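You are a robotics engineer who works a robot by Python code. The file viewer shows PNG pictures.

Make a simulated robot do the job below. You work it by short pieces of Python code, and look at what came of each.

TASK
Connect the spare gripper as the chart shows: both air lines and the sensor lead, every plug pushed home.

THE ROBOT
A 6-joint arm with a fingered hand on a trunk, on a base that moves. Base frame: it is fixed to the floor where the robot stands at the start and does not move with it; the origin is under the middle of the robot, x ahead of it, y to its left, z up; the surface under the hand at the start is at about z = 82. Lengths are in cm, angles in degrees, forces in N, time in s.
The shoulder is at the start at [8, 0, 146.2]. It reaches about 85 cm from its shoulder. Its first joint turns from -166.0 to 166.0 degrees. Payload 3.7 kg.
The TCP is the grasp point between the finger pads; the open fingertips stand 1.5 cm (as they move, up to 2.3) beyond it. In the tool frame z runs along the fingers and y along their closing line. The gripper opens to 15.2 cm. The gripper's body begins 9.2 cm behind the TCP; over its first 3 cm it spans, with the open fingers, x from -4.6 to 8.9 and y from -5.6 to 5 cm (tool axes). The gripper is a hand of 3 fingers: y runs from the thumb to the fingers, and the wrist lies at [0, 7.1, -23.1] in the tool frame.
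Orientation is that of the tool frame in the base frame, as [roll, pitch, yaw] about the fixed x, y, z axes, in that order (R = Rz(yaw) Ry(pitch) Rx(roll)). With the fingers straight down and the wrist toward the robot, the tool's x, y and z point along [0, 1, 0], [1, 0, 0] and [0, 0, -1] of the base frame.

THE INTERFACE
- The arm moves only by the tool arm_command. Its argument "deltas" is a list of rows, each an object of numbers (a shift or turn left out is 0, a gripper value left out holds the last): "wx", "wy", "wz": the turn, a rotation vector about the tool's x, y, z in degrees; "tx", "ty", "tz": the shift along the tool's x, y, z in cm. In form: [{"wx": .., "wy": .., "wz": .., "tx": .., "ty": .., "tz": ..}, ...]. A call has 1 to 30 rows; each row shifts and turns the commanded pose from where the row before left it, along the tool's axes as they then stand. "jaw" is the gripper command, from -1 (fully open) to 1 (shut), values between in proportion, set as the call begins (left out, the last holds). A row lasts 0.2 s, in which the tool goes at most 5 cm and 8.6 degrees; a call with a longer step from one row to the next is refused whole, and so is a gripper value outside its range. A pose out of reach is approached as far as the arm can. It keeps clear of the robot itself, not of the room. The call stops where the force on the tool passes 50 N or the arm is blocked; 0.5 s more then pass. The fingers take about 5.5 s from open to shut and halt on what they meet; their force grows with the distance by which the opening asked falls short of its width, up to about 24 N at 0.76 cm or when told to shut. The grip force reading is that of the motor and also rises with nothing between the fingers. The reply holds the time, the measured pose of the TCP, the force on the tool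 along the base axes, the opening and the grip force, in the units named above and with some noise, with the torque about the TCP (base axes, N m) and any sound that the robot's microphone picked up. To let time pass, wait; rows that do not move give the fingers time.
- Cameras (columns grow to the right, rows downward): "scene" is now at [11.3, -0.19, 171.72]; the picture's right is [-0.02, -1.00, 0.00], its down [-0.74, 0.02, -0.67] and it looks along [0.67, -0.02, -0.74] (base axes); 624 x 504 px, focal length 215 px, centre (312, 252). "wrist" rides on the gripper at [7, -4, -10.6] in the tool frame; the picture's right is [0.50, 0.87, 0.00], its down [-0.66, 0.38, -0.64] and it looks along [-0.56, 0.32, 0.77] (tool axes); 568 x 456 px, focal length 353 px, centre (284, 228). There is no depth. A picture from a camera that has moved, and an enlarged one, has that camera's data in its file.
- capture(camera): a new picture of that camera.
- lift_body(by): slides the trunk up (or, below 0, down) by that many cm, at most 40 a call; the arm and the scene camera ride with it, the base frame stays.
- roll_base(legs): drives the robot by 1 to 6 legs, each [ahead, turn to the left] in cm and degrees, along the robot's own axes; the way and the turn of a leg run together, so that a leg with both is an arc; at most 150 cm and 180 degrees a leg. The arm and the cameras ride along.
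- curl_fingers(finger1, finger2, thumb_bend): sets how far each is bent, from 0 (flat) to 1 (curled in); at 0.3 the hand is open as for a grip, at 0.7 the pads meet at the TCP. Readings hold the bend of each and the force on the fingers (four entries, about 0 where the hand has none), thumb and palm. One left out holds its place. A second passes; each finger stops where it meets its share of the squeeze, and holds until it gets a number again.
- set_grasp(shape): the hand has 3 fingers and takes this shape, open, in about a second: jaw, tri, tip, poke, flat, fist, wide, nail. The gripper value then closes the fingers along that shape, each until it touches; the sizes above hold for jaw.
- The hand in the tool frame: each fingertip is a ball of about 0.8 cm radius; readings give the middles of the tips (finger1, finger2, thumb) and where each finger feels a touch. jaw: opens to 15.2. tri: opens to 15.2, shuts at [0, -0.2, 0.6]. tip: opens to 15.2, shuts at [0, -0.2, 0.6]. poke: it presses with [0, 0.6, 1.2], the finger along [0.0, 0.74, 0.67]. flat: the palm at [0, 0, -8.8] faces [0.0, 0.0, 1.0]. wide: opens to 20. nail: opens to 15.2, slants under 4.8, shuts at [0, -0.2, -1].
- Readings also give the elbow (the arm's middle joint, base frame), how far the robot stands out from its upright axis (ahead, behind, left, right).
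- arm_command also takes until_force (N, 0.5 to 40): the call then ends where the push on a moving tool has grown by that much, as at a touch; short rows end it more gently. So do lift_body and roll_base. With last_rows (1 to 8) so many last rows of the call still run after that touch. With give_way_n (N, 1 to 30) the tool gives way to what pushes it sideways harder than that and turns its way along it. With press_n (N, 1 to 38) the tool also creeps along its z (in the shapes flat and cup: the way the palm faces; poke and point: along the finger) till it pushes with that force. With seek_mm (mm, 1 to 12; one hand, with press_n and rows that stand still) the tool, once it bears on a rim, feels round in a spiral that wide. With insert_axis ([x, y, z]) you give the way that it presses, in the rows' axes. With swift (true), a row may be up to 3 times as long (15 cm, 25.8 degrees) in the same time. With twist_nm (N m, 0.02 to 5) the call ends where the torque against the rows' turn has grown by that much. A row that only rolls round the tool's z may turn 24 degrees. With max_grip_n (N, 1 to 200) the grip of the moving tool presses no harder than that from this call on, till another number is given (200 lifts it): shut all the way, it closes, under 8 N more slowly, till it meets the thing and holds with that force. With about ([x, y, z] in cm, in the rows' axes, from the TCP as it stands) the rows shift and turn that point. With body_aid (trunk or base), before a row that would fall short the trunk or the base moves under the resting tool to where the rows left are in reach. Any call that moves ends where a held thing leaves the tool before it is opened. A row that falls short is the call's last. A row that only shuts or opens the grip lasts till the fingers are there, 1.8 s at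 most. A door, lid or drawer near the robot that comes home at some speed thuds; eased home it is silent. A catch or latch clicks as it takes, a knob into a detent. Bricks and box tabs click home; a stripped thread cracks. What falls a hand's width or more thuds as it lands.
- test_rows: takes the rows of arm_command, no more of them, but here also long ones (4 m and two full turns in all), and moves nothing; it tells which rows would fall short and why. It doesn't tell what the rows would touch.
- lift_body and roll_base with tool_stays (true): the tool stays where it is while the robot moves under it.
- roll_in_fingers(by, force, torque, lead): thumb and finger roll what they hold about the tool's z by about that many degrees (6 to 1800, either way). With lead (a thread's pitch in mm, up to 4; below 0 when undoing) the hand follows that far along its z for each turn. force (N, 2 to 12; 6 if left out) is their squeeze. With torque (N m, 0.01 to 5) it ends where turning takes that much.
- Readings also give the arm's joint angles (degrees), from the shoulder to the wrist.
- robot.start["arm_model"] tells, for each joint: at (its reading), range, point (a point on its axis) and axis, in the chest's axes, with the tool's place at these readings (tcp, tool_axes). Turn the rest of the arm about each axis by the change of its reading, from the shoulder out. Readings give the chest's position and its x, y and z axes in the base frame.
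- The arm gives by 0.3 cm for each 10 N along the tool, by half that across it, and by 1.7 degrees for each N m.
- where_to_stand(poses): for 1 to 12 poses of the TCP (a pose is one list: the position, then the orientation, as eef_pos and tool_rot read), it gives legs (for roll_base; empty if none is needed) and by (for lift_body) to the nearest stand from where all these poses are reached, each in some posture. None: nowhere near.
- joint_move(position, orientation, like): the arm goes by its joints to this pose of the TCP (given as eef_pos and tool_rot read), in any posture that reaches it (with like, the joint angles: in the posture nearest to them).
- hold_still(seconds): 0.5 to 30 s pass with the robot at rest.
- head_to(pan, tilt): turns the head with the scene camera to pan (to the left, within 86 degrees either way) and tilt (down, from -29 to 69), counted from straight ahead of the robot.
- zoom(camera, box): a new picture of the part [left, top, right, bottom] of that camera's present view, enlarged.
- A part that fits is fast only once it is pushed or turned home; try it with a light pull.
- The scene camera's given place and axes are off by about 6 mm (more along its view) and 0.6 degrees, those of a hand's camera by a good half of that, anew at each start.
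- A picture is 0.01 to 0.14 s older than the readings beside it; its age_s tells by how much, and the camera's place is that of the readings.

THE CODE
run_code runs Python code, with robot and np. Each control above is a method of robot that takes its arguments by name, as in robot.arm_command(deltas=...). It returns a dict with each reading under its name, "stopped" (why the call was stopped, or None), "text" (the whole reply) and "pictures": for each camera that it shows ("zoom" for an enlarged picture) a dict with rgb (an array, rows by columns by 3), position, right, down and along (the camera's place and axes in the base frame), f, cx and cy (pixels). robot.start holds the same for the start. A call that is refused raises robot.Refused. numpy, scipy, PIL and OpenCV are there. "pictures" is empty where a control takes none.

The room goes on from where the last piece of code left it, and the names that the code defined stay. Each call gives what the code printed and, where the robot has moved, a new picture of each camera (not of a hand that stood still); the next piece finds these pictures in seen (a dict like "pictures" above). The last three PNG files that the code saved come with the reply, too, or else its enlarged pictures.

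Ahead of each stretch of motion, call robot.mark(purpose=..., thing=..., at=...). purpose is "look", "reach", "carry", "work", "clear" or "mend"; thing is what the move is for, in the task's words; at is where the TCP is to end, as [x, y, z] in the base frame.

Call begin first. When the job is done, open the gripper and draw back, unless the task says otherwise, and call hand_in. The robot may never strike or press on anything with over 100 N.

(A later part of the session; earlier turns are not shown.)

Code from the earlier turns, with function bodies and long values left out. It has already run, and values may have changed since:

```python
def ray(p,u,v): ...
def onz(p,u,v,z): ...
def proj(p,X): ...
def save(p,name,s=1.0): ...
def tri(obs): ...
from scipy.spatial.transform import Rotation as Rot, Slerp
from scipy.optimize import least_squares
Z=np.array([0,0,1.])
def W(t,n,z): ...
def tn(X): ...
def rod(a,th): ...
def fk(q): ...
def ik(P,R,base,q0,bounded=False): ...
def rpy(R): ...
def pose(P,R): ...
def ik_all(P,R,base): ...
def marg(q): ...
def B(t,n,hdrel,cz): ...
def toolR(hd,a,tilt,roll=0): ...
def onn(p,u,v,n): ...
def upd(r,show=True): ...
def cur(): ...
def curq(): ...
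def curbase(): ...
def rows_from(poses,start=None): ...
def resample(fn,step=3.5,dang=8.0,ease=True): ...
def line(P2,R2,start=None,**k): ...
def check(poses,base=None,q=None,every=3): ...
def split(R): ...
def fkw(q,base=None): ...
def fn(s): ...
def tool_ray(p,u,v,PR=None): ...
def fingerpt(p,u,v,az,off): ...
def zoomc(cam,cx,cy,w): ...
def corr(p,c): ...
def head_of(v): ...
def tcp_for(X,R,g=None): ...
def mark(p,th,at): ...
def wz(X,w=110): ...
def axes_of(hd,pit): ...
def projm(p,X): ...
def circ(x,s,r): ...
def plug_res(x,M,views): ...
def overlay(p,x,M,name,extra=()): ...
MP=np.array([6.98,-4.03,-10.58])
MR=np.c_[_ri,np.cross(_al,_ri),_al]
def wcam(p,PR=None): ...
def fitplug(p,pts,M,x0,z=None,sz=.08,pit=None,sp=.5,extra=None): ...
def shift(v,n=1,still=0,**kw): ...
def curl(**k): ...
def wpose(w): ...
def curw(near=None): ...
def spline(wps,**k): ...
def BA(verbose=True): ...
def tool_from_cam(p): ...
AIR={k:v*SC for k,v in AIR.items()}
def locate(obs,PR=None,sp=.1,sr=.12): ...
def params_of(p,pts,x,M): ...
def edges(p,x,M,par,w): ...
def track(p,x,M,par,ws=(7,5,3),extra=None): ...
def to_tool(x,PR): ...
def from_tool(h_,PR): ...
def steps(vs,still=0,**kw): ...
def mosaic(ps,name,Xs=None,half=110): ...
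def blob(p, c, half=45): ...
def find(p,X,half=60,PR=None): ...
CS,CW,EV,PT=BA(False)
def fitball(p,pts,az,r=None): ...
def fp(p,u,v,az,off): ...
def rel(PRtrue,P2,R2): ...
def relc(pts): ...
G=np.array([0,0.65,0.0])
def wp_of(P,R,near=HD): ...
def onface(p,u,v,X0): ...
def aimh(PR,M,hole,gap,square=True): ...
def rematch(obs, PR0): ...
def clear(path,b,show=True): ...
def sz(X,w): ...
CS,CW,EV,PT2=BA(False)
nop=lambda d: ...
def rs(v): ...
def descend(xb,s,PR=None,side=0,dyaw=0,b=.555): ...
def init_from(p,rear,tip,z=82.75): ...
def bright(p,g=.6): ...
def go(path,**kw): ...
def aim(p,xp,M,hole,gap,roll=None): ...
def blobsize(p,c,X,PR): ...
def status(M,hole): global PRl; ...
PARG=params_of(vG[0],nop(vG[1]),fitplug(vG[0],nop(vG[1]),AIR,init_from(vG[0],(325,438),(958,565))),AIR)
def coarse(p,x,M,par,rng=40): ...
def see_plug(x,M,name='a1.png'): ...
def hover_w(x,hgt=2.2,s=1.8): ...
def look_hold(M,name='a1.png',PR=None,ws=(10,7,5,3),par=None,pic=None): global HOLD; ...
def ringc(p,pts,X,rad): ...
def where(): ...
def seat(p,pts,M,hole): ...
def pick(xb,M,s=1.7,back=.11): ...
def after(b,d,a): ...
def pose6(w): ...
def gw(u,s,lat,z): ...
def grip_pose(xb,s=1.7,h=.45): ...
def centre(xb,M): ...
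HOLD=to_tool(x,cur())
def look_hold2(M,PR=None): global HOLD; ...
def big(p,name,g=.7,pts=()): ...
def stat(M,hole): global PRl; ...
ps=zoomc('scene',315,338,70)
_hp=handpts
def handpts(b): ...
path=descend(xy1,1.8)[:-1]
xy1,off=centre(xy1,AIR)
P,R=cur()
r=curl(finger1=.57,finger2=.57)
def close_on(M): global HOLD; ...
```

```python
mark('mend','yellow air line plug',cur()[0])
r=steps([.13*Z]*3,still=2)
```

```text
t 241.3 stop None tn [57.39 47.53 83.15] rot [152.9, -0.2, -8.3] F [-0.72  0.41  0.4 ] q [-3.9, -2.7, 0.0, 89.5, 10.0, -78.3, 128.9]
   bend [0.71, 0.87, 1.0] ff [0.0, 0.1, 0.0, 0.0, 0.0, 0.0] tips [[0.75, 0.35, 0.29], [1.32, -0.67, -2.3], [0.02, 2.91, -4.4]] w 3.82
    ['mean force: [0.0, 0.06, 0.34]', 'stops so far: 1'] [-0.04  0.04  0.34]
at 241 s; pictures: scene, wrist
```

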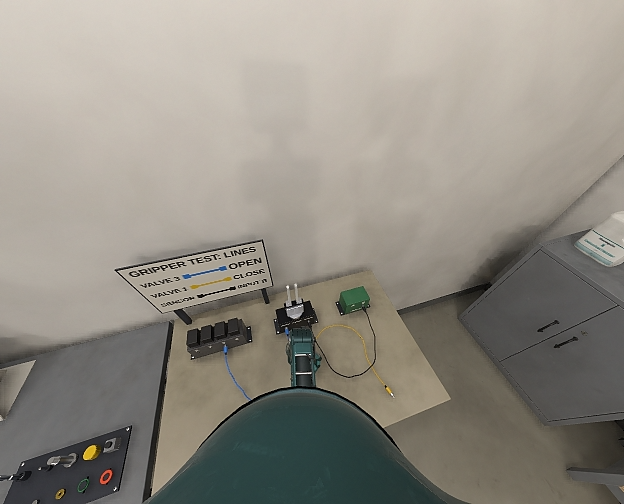

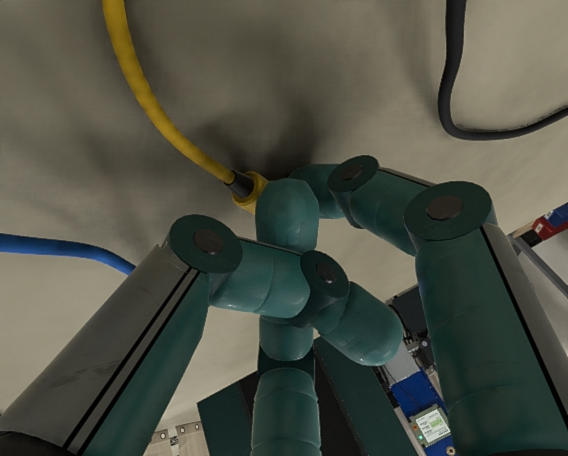

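```python
r=steps([.5*Z,.7*Z,.5*Z]);r=curl(finger1=.555,finger2=.555)
```

```text
t 242.4 stop None tn [57.53 47.37 84.84] rot [152.9, -0.2, -8.3] F [-0.22  0.21  0.7 ] q [-3.9, -3.2, 0.0, 93.6, 9.9, -81.9, 129.5]
   bend [0.71, 0.88, 1.0] ff [0.0, 0.1, 0.1, 0.0, 0.0, 0.0] tips [[0.75, 0.35, 0.29], [1.37, -0.81, -2.42], [0.0, 2.98, -4.46]] w 3.97
    ['stops so far: 1'] 
t 243.7 stop None tn [57.53 47.39 84.84] rot [152.9, -0.2, -8.3] F [-0.34 -0.5  -0.3 ] q [-3.9, -3.1, 0.0, 93.5, 9.9, -81.9, 129.5]
   bend [0.55, 0.59, 1.0] ff [0.0, 0.1, 0.0, 0.0, 0.0, 0.1] tips [[3.03, 1.8, 0.68], [-2.46, 1.41, 0.61], [-0.04, 3.04, -4.11]] w 4.27
    None 0.0
at 244 s; pictures: scene, wrist
```

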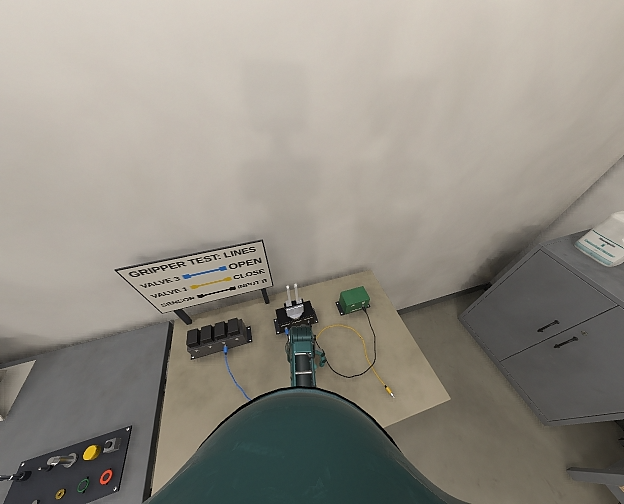

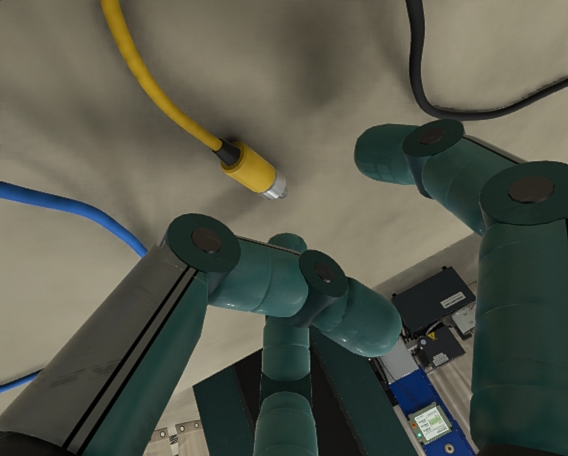

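```python
w=robot.capture(camera='wrist')['pictures']['wrist'];pw=wcam(w);save(w,'b.png')
```

```text
at 244 s; pictures: b.png
```

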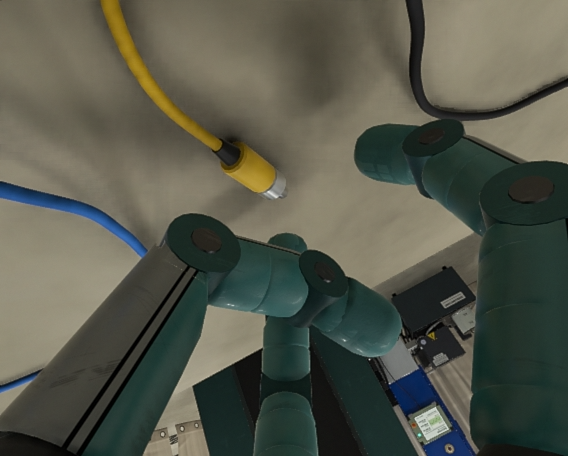

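```python
a=onz(pw,218,145,82.75);b=onz(pw,285,197,82.75);print(tn(a),tn(b),head_of(b-a))
xy1=see_plug(np.r_[a,head_of(b-a),0],AIR)
def to_grip(xb,z=82.94,s=1.8):
    Pg,Rg=grip_pose(xb,s,.45);Pg[2]=z;g=tn(Pg+Rg@G)
    path=spline([(g[0],g[1],g[2]+1.0,xb[3]),(g[0],g[1],g[2],xb[3])],step=.55,dang=6);assert clear(path,.555)>1;check(path,every=0)
    mark('reach','yellow air line plug',Pg)
    return go(path+[path[-1]]*2,until_force=4)
r=to_grip(xy1,83.0);xy1,off=centre(xy1,AIR);print(curw(-120))
```

```text
[56.51 49.71 82.75] [57.63 45.23 82.75] -122.48258942350597
plug rear [56.47 49.74 82.76] hd,pitch [-120.68    0.42] n 28 cost 4.8 tip [57.69 45.43 82.79]
clearance,row,box,point (2.44, 6, 2, 39)
min margin 20.988656476161935
t 245.6 stop None tn [56.66 48.64 83.26] rot [153.1, 0.2, -30.8] F [ 0.77  0.37 -0.4 ] q [-2.9, 0.9, 0.0, 85.5, 6.6, -75.0, 150.8]
   bend [0.55, 0.55, 1.0] ff [0.0, 0.1, 0.1, 0.0, 0.1, 0.0] tips [[3.03, 1.8, 0.68], [-3.21, 1.79, 0.61], [0.06, 2.92, -3.99]] w 4.24
    ['mean force: [-0.11, -0.24, -0.14]', 'stops so far: 1']
plug rear [56.36 49.8  82.76] hd,pitch [-120.66    0.6 ] n 30 cost 5.4 tip [57.58 45.5  82.81]
off-centre 0.035 height 0.79 s 1.79
[  56.82   48.08   83.55 -120.8    26.9    -0.2     0.  ]
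at 246 s; pictures: scene, wrist, a1.png
```

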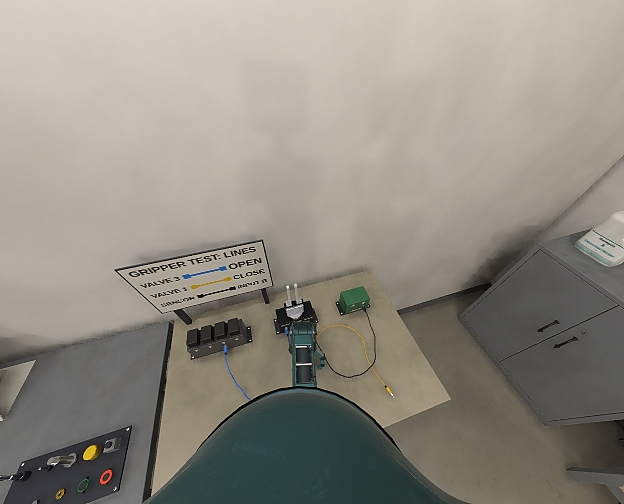

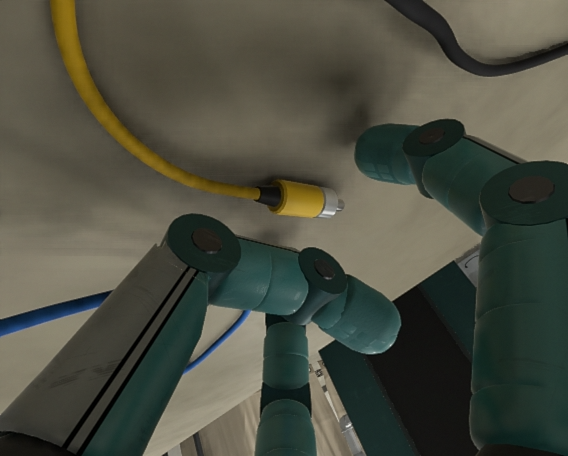

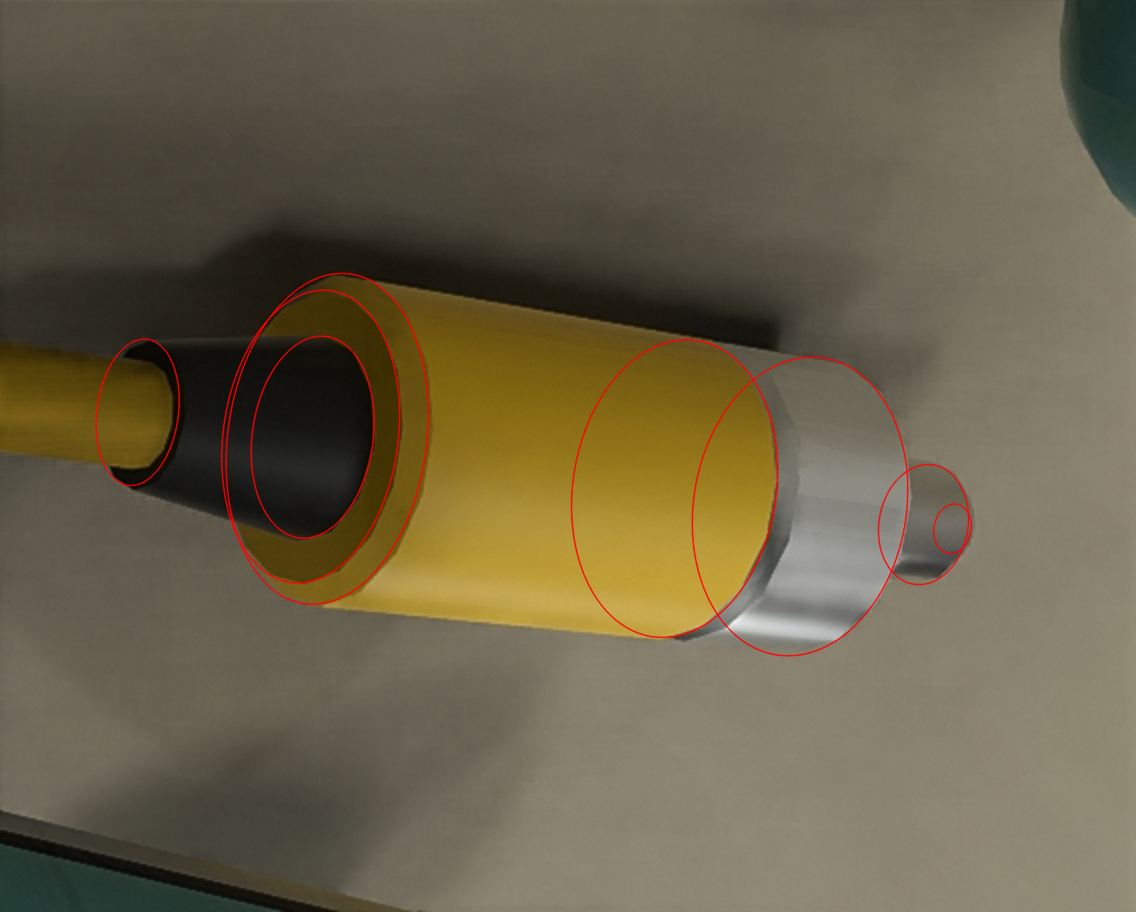

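```python
r=steps([-.16*Z,-.14*Z],still=2);xy1,off=centre(xy1,AIR);print(curw(-120),tn(fkw(curq())[0]))
```

```text
t 246.8 stop None tn [56.77 48.6  82.83] rot [153.1, 0.2, -30.8] F [-0.07 -0.21  0.  ] q [-2.9, 1.0, 0.0, 84.9, 6.6, -74.5, 150.7]
   bend [0.55, 0.55, 0.99] ff [0.0, 0.0, 0.0, 0.1, 0.1, 0.0] tips [[3.03, 1.8, 0.68], [-3.21, 1.79, 0.61], [0.02, 2.96, -3.98]] w 4.25
    ['mean force: [0.06, 0.07, -0.1]', 'stops so far: 1'] [-0.01  0.09 -0.1 ]
plug rear [56.52 49.89 82.66] hd,pitch [-121.13    0.23] n 30 cost 6.5 tip [57.7  45.57 82.68]
off-centre 0.096 height 0.46 s 1.88
[  56.92   48.05   83.12 -120.8    26.9    -0.2     0.  ] [56.79 48.52 83.04]
at 247 s; pictures: scene, wrist, a1.png
```

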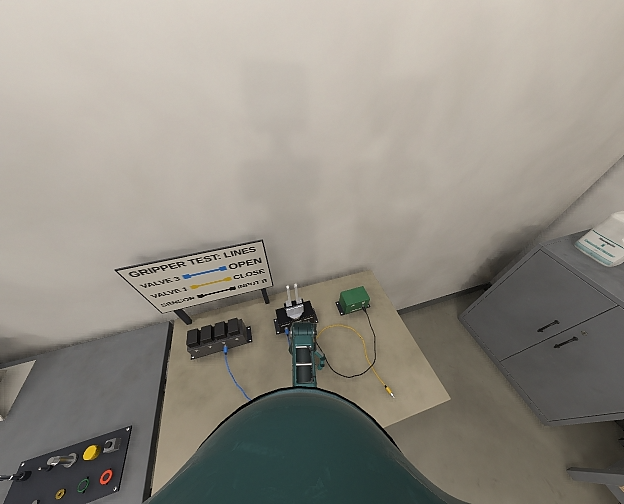

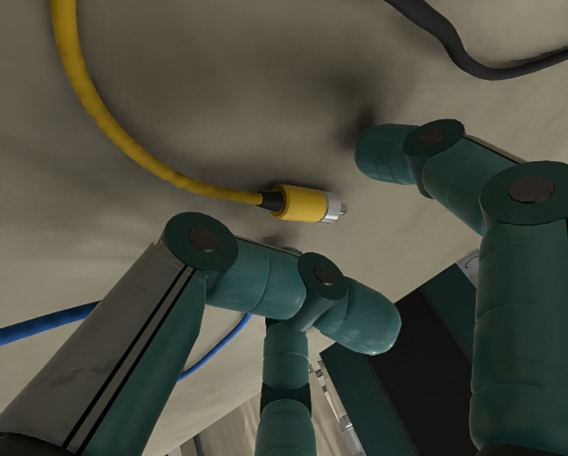

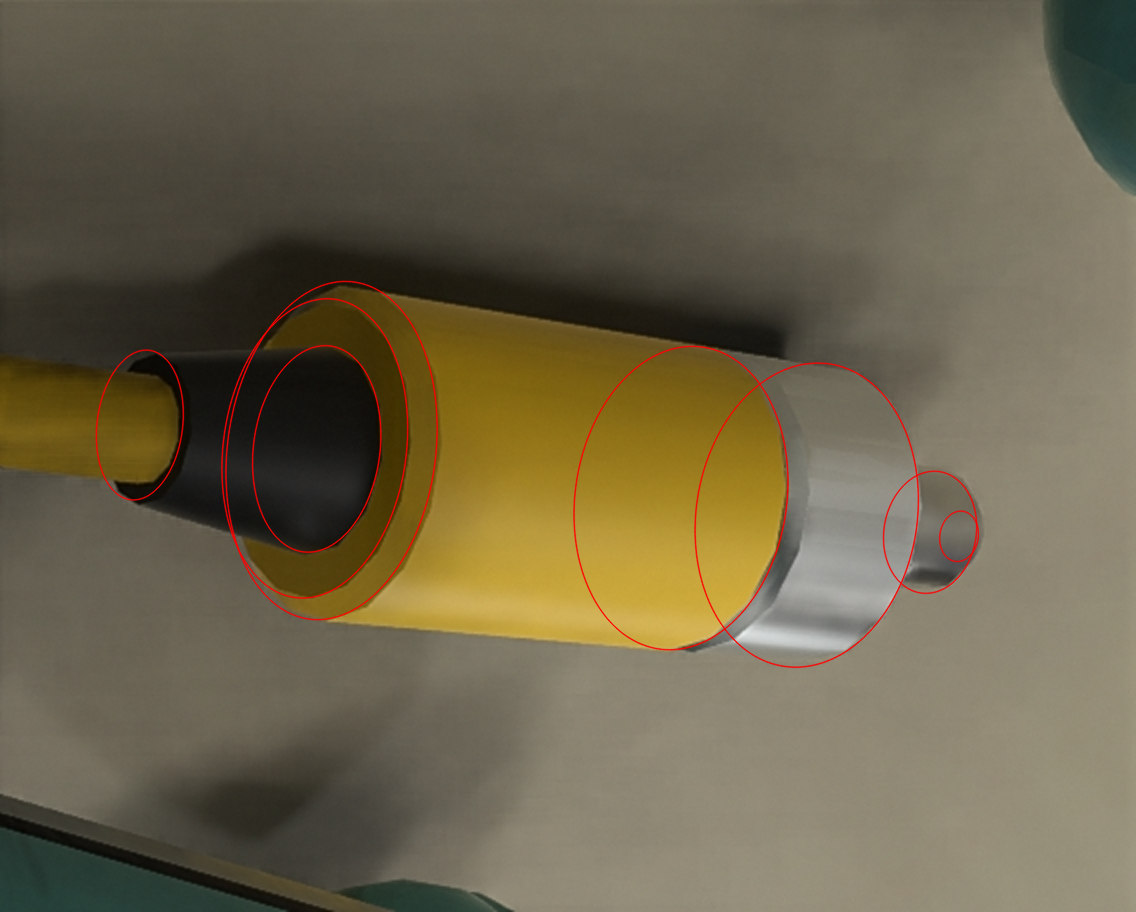

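```python
for nm,q in [('try1',[36.6,-14.4,99.4,11.1,-78.0,123.4]),('try2',[51.1,-6.0,92.3,12.8,-88.7,79.0]),('touch',[-3.9,-2.7,88.4,10,-77.4,128.7]),('stub',[-3.8,-2.6,88.3,10,-77.4,128.7]),('stub',[-3.9,-2.5,88.3,10,-77.4,128.7]),('prev',[-2.9,.9,85.5,6.6,-75,150.8]),('now',curq()),('t.64',[49.0,-1.8,88.4,12.4,-91.1,71.4]),('free.64',[47.6,-6.5,93.7,12.9,-87.2,89.7])]:
    print(nm,tn(fkw(np.array(q))[0]))
def vh(xb,M,n=4):
    P,R=cur();o_=[]
    for i in range(n):
        p=wcam(wz(xb[:3]+2.2*axes_of(*xb[3:])[0],112+3*i));x=coarse(p,xb,M,PARG)
        for w in (8,6,4,3):
            pts=edges(p,x,M,PARG,w);x=least_squares(lambda v:np.r_[plug_res(v,M,[(p,pts)])/.012,(v[4]-.4)/.3],x,x_scale=[1,1,1,20,20],loss='cauchy',f_scale=1.5).x
        o,f=to_tool(x,(P,R));o_.append([(o+2*f)[0],(P+R@G)[2]-x[2],(G-o)@f])
    print('off,height,s',np.round(o_,3).tolist());return np.mean(o_,0)
print(vh(xy1,AIR))
```

```text
try1 [65.63 31.83 82.78]
try2 [75.29 30.11 82.98]
touch [57.45 47.16 82.77]
stub [57.51 47.21 82.77]
stub [57.49 47.33 82.82]
prev [56.77 48.51 83.26]
now [56.79 48.52 83.04]
t.64 [77.59 32.48 83.19]
free.64 [73.97 31.12 83.4 ]
off,height,s [[0.06, 0.507, 1.832], [0.06, 0.508, 1.831], [0.065, 0.501, 1.839], [0.067, 0.499, 1.842]]
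[0.06 0.5  1.84]
at 247 s; pictures: 596_zoom.png, 598_zoom.png, 600_zoom.png
```

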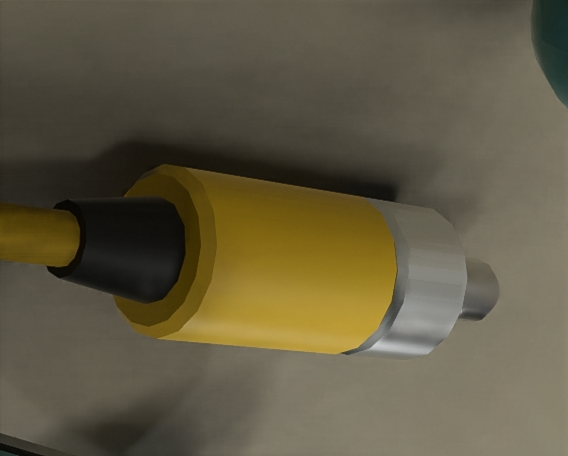

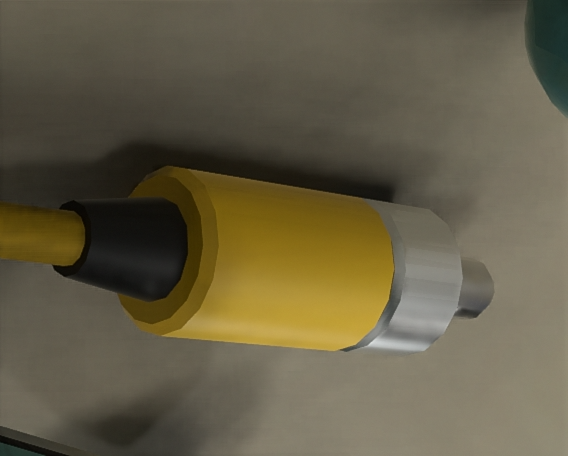

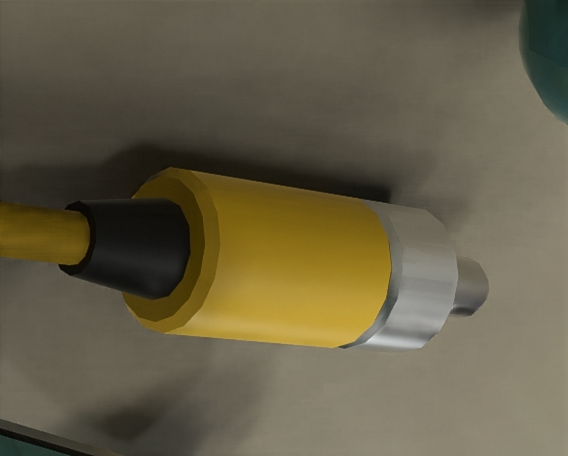

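```python
P,R=cur();r=steps([-.05*Z+.07*R[:,0]],still=1);v=vh(xy1,AIR,2);print(tn(fkw(curq())[0]))
assert .42<v[1]<.52
p,x=close_on(AIR);print(tn(fkw(curq())[0]))
```

```text
t 247.5 stop None tn [56.81 48.53 82.97] rot [153.1, 0.2, -30.8] F [-0.07  0.07  0.7 ] q [-2.7, 1.0, 0.0, 84.6, 6.7, -74.2, 150.5]
   bend [0.55, 0.55, 0.99] ff [0.1, 0.0, 0.1, 0.0, 0.0, 0.0] tips [[3.03, 1.8, 0.68], [-3.21, 1.79, 0.61], [0.02, 2.96, -3.98]] w 4.25
    ['stops so far: 1'] 
off,height,s [[-0.017, 0.393, 1.897], [-0.015, 0.391, 1.899]]
[56.87 48.49 82.9 ]
Traceback (most recent call last):
  File "code149", line 2, in <module>
    assert .42<v[1]<.52
           ^^^^^^^^^^^^
AssertionError
at 247 s; pictures: scene, wrist, 603_zoom.png, 605_zoom.png
```

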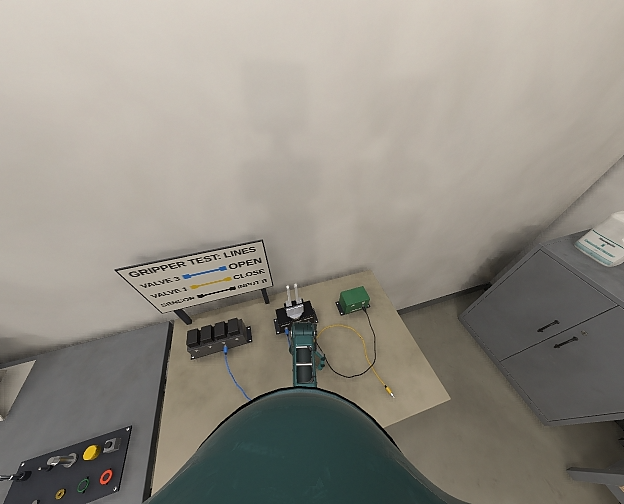

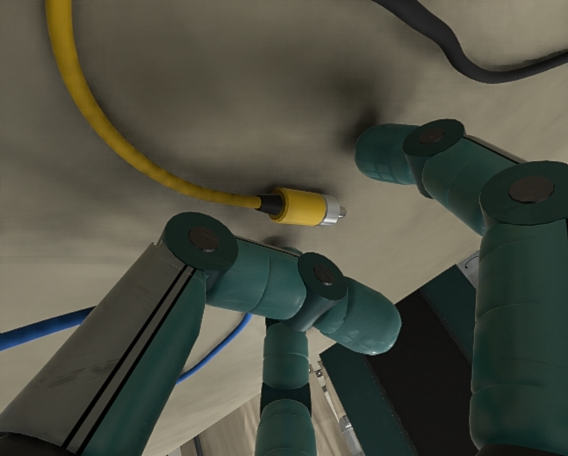

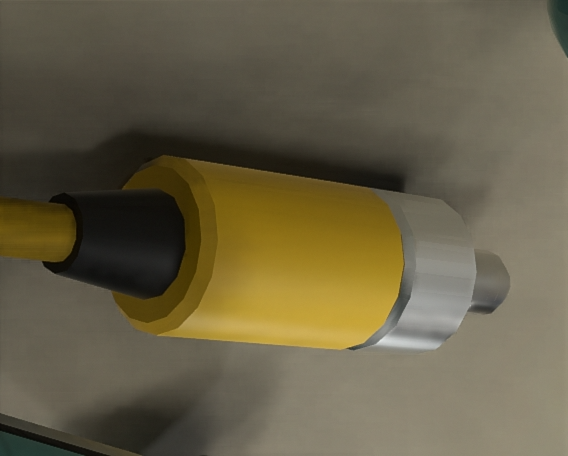

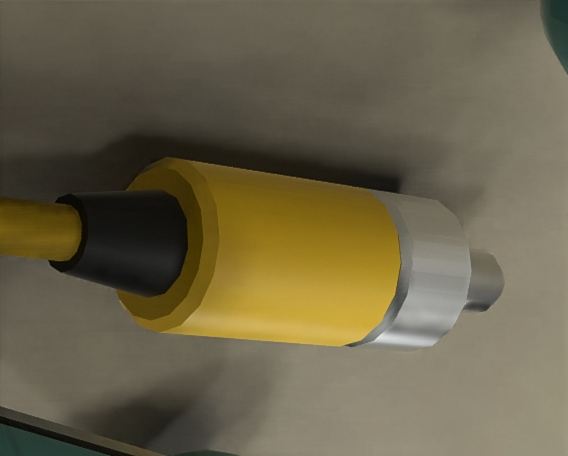

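```python
r=steps([.055*Z],still=1);v=vh(xy1,AIR,2);print(tn(fkw(curq())[0]))
assert .405<v[1]<.52
p,x=close_on(AIR);print(tn(fkw(curq())[0]))
```

```text
t 248.2 stop None tn [56.88 48.59 82.98] rot [153.1, 0.2, -30.8] F [ 0.49  0.23 -0.1 ] q [-2.7, 1.0, 0.0, 84.8, 6.7, -74.4, 150.5]
   bend [0.55, 0.55, 0.99] ff [0.0, 0.0, 0.1, 0.0, 0.0, 0.1] tips [[3.03, 1.8, 0.68], [-3.21, 1.79, 0.61], [0.02, 2.96, -3.98]] w 4.25
    ['stops so far: 1'] 
off,height,s [[-0.025, 0.496, 1.874], [-0.024, 0.496, 1.875]]
[56.86 48.5  82.99]
t 249.4 stop None tn [56.84 48.56 83.03] rot [153.0, 0.2, -30.9] F [0.14 0.   3.  ] q [-2.7, 1.0, 0.0, 84.9, 6.6, -74.6, 150.5]
   bend [0.65, 0.73, 1.0] ff [8.2, 9.6, 0.0, 0.0, 0.1, 0.0] tips [[1.68, 0.99, 0.42], [-0.75, 0.37, -0.24], [0.0, 2.93, -3.98]] w 3.59
    [[1.12, 0.82, 0.63], [-0.07, 0.6, 0.48], None] 8.4
plug rear [57.14 50.22 82.68] hd,pitch [-124.12    0.43] n 37 cost 5.3 tip [58.1  45.85 82.72]
hold [ 0.73 -1.51 -0.39] [-0.056, 0.893, 0.447]
  s,lat,up [2.52 0.53 0.14]
  s,lat,up [ 2.32 -0.67  0.17]
  s,lat,up [2.54 1.1  0.4 ]
  s,lat,up [ 1.83 -1.38  0.71]
[56.88 48.44 83.05]
at 249 s; pictures: scene, wrist, a1.png
```

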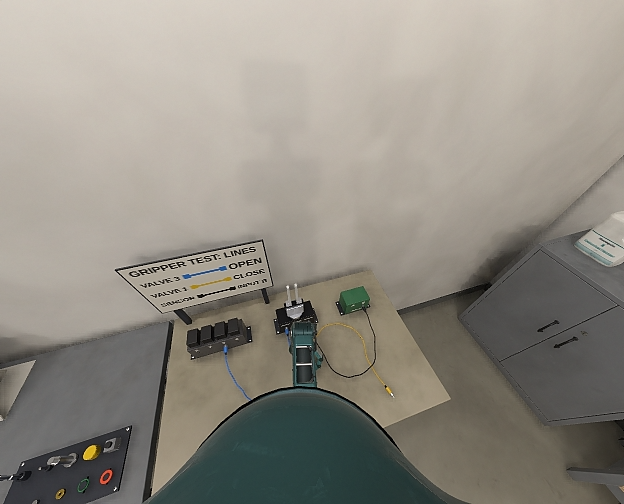

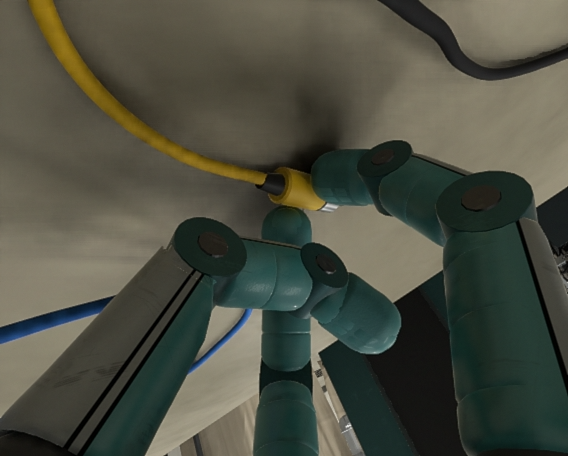

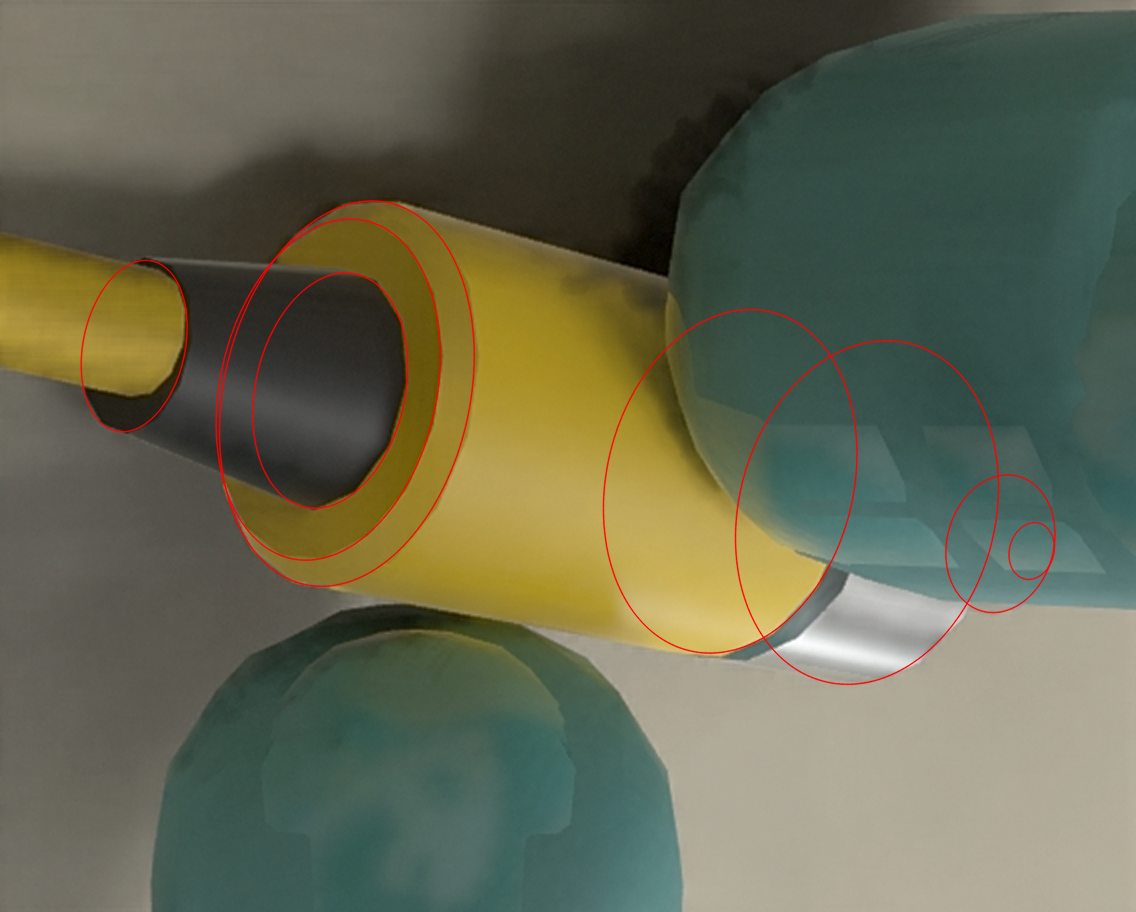

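```python
mark('mend','yellow air line plug',cur()[0])
r=curl(finger1=.555,finger2=.555)
xy1=see_plug(np.r_[x[:2],82.75,x[3],0],AIR)
```

```text
t 250.6 stop None tn [56.88 48.59 82.95] rot [153.1, 0.2, -30.8] F [-0.05 -0.92 -0.5 ] q [-2.7, 1.0, 0.0, 84.7, 6.7, -74.4, 150.5]
   bend [0.55, 0.56, 1.0] ff [0.1, 0.0, 0.0, 0.0, 0.0, 0.1] tips [[3.25, 1.88, 0.61], [-3.13, 1.75, 0.53], [-0.01, 3.02, -4.04]] w 4.22
    None 0.1
plug rear [57.26 50.5  82.89] hd,pitch [-123.65   -0.19] n 25 cost 8.8 tip [58.26 46.13 82.87]
at 251 s; pictures: scene, wrist, a1.png
```

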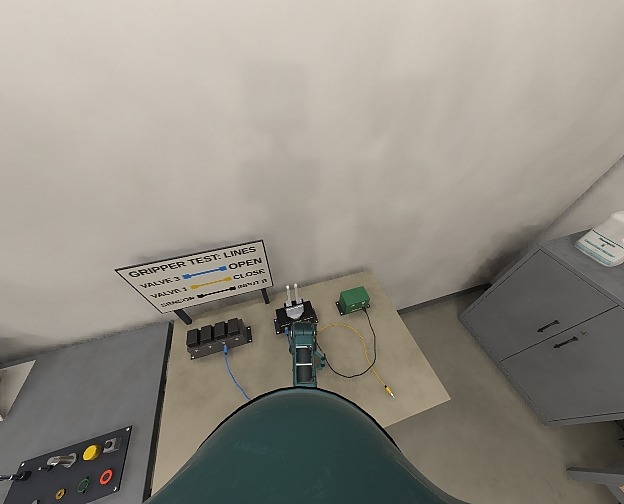

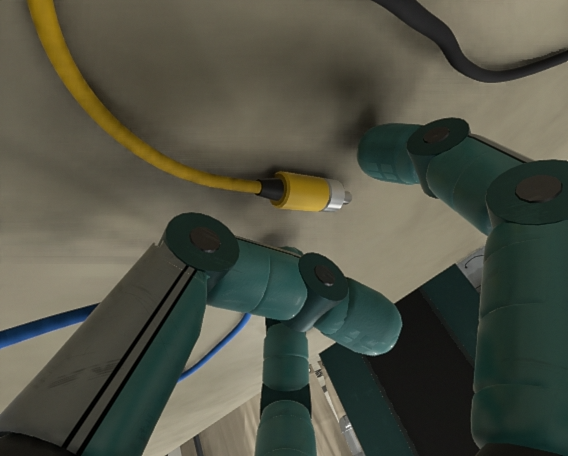

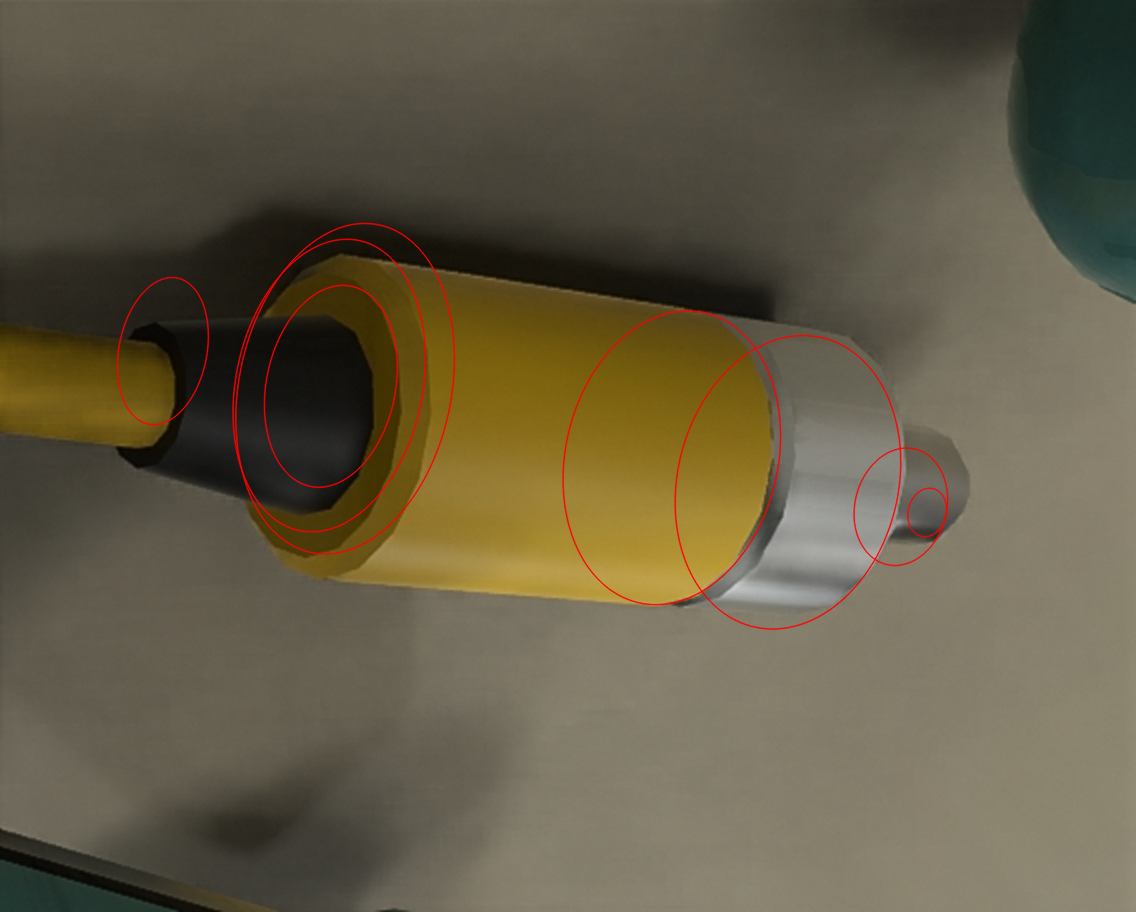

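```python
def see_plug(x0,M,name='a1.png',sz_=.12):
    p=wcam(wz(x0[:3]+2.2*axes_of(*x0[3:])[0],125));best=None
    for dh in (0,3,-3,6,-6,10,-10):
        x=x0.copy();c=x[:3]+2*axes_of(*x[3:])[0];x[3]+=dh;x[4]=.4;x[:3]=c-2*axes_of(*x[3:])[0];x=coarse(p,x,M,PARG,50)
        for w in (8,6,4,3):
            pts=edges(p,x,M,PARG,w);s=least_squares(lambda v:np.r_[plug_res(v,M,[(p,pts)])/.012,(v[4]-.4)/.3,(v[2]-82.75)/sz_],x,x_scale=[1,1,1,20,20],loss='cauchy',f_scale=1.5);x=s.x
        sc=len(s.fun)-s.cost
        if best is None or sc>best[0]: best=(sc,x)
    x=best[1];P,R=cur();o,f=to_tool(x,(P,R))
    print('plug',tn(x[:3]),x[3:],'score',round(best[0],1),'off,height,s',np.round([(o+2*f)[0],(P+R@G)[2]-x[2],(G-o)@f],3));overlay(p,x,M,name);return x
xy1=see_plug(np.r_[xy1[:2],82.7,-119,0],AIR,sz_=1)
TG=34
def grip_pose(xb,s=1.7,h=.53):
    f,l,u=axes_of(xb[3],0);Xg=xb[:3]+s*f;Xg[2]=xb[2]+h;Rg=toolR(xb[3],90,TG);return tcp_for(Xg,Rg),Rg
Pg,Rg=grip_pose(xy1);path=line(Pg,Rg,step=.5,dang=4);print(clear(path,.555),tn(Pg+Rg@[7.4,-4.3,-11]),tn(Pg+Rg@[8.6,-4.9,-12.8]))
```

```text
plug [57.02 50.34 82.8 ] [-118.9     0.36] score 24.9 off,height,s [0.68 0.45 2.2 ]
clearance,row,box,point (0.38, 2, 2, 39)
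0.38 [61.49 60.73 89.68] [62.18 62.53 90.84]
at 251 s; pictures: a1.png
```

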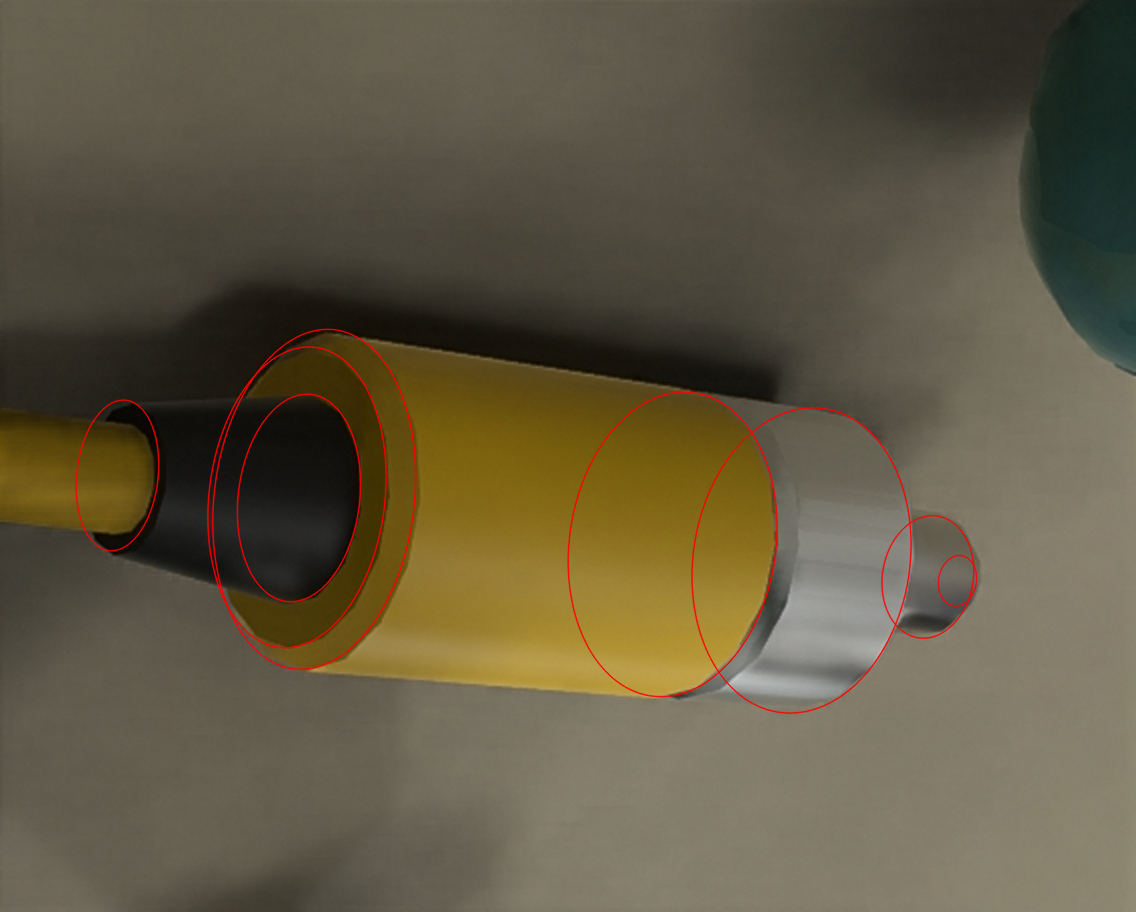

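```python
def cambox(PR,L=3.0,a=1.0,b=1.0,l0=0):
    P,R=PR;return [P+R@(MP+MR@np.array([i*a,j*b,-k])) for k in (l0,L) for i,j in ((1,1),(1,-1),(-1,-1),(-1,1))]
PRa=(W(56.9,50.37,84.15),Rot.from_euler('xyz',[176.1,0,-7.6],degrees=True).as_matrix())
overlay(bright(corr(ps,CS),.7),None,None,'b.png',cambox(PRa))
ps2=zoomc('scene',312,332,70);overlay(bright(corr(ps2,CS),.7),None,None,'c.png',cambox(cur())+[W(63.7,64.6,90.8),W(48.9,64.6,90.8),PT['SENS'],PT['CLOSE']])
```

```text
at 251 s; pictures: b.png, c.png
```

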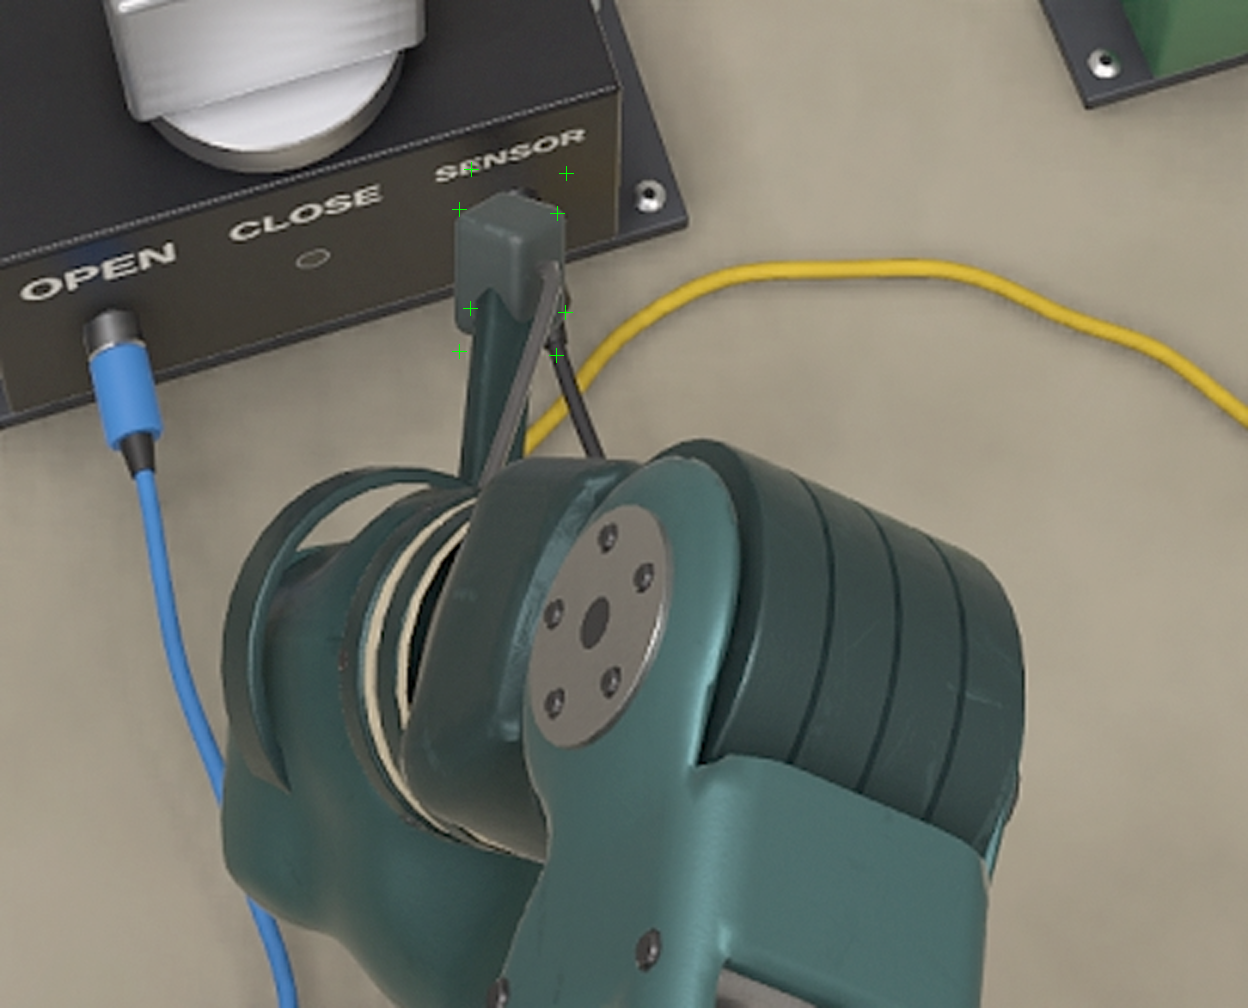

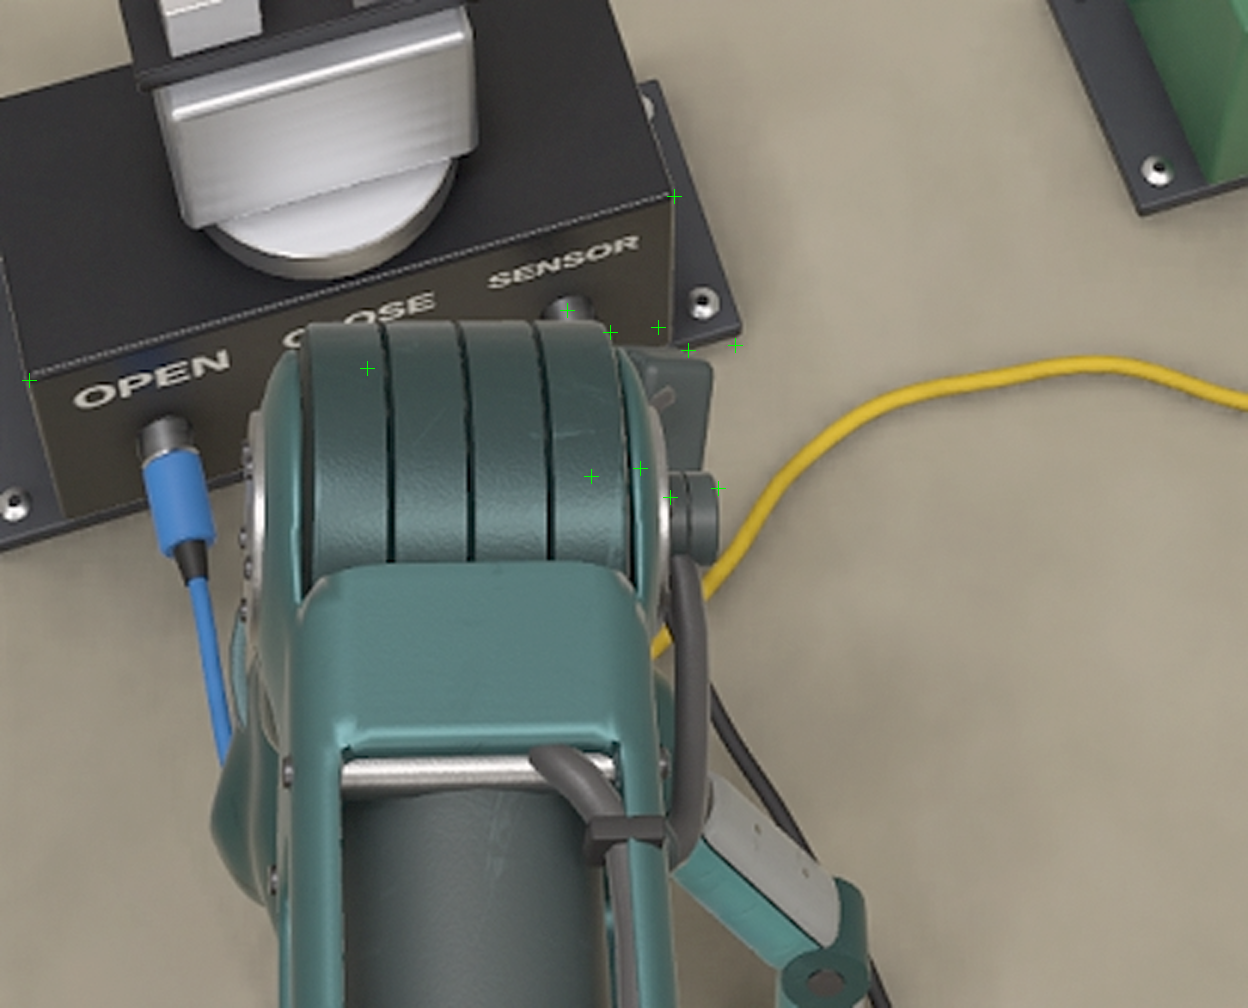

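```python
def handpts(b): return np.vstack([_hp(b),[[8.1,-4.65,-12.1,1.4]]])
mark('reach','yellow air line plug',Pg)
r=go(path+[path[-1]]*2,until_force=3);xy1=see_plug(xy1,AIR,sz_=1);print(tn(fkw(curq())[0]),curw(-120))
```

```text
t 251.8 stop None tn [57.35 49.21 82.91] rot [146.1, 0.0, -29.0] F [-0.84 -0.45  0.4 ] q [-5.0, 6.9, 0.0, 75.8, 3.0, -77.4, 151.6]
   bend [0.55, 0.56, 1.0] ff [0.1, 0.0, 0.0, 0.0, 0.1, 0.1] tips [[3.25, 1.88, 0.61], [-3.06, 1.85, 0.6], [-0.01, 3.02, -4.04]] w 4.22
    ['mean force: [0.0, 0.12, 0.17]', 'stops so far: 1']
plug [56.99 50.23 82.74] [-118.57    0.36] score 26.2 off,height,s [-0.02  0.53  1.62]
[57.32 49.1  82.89] [  57.51   48.69   83.27 -119.     33.9     0.      0.  ]
at 252 s; pictures: scene, wrist, a1.png
```

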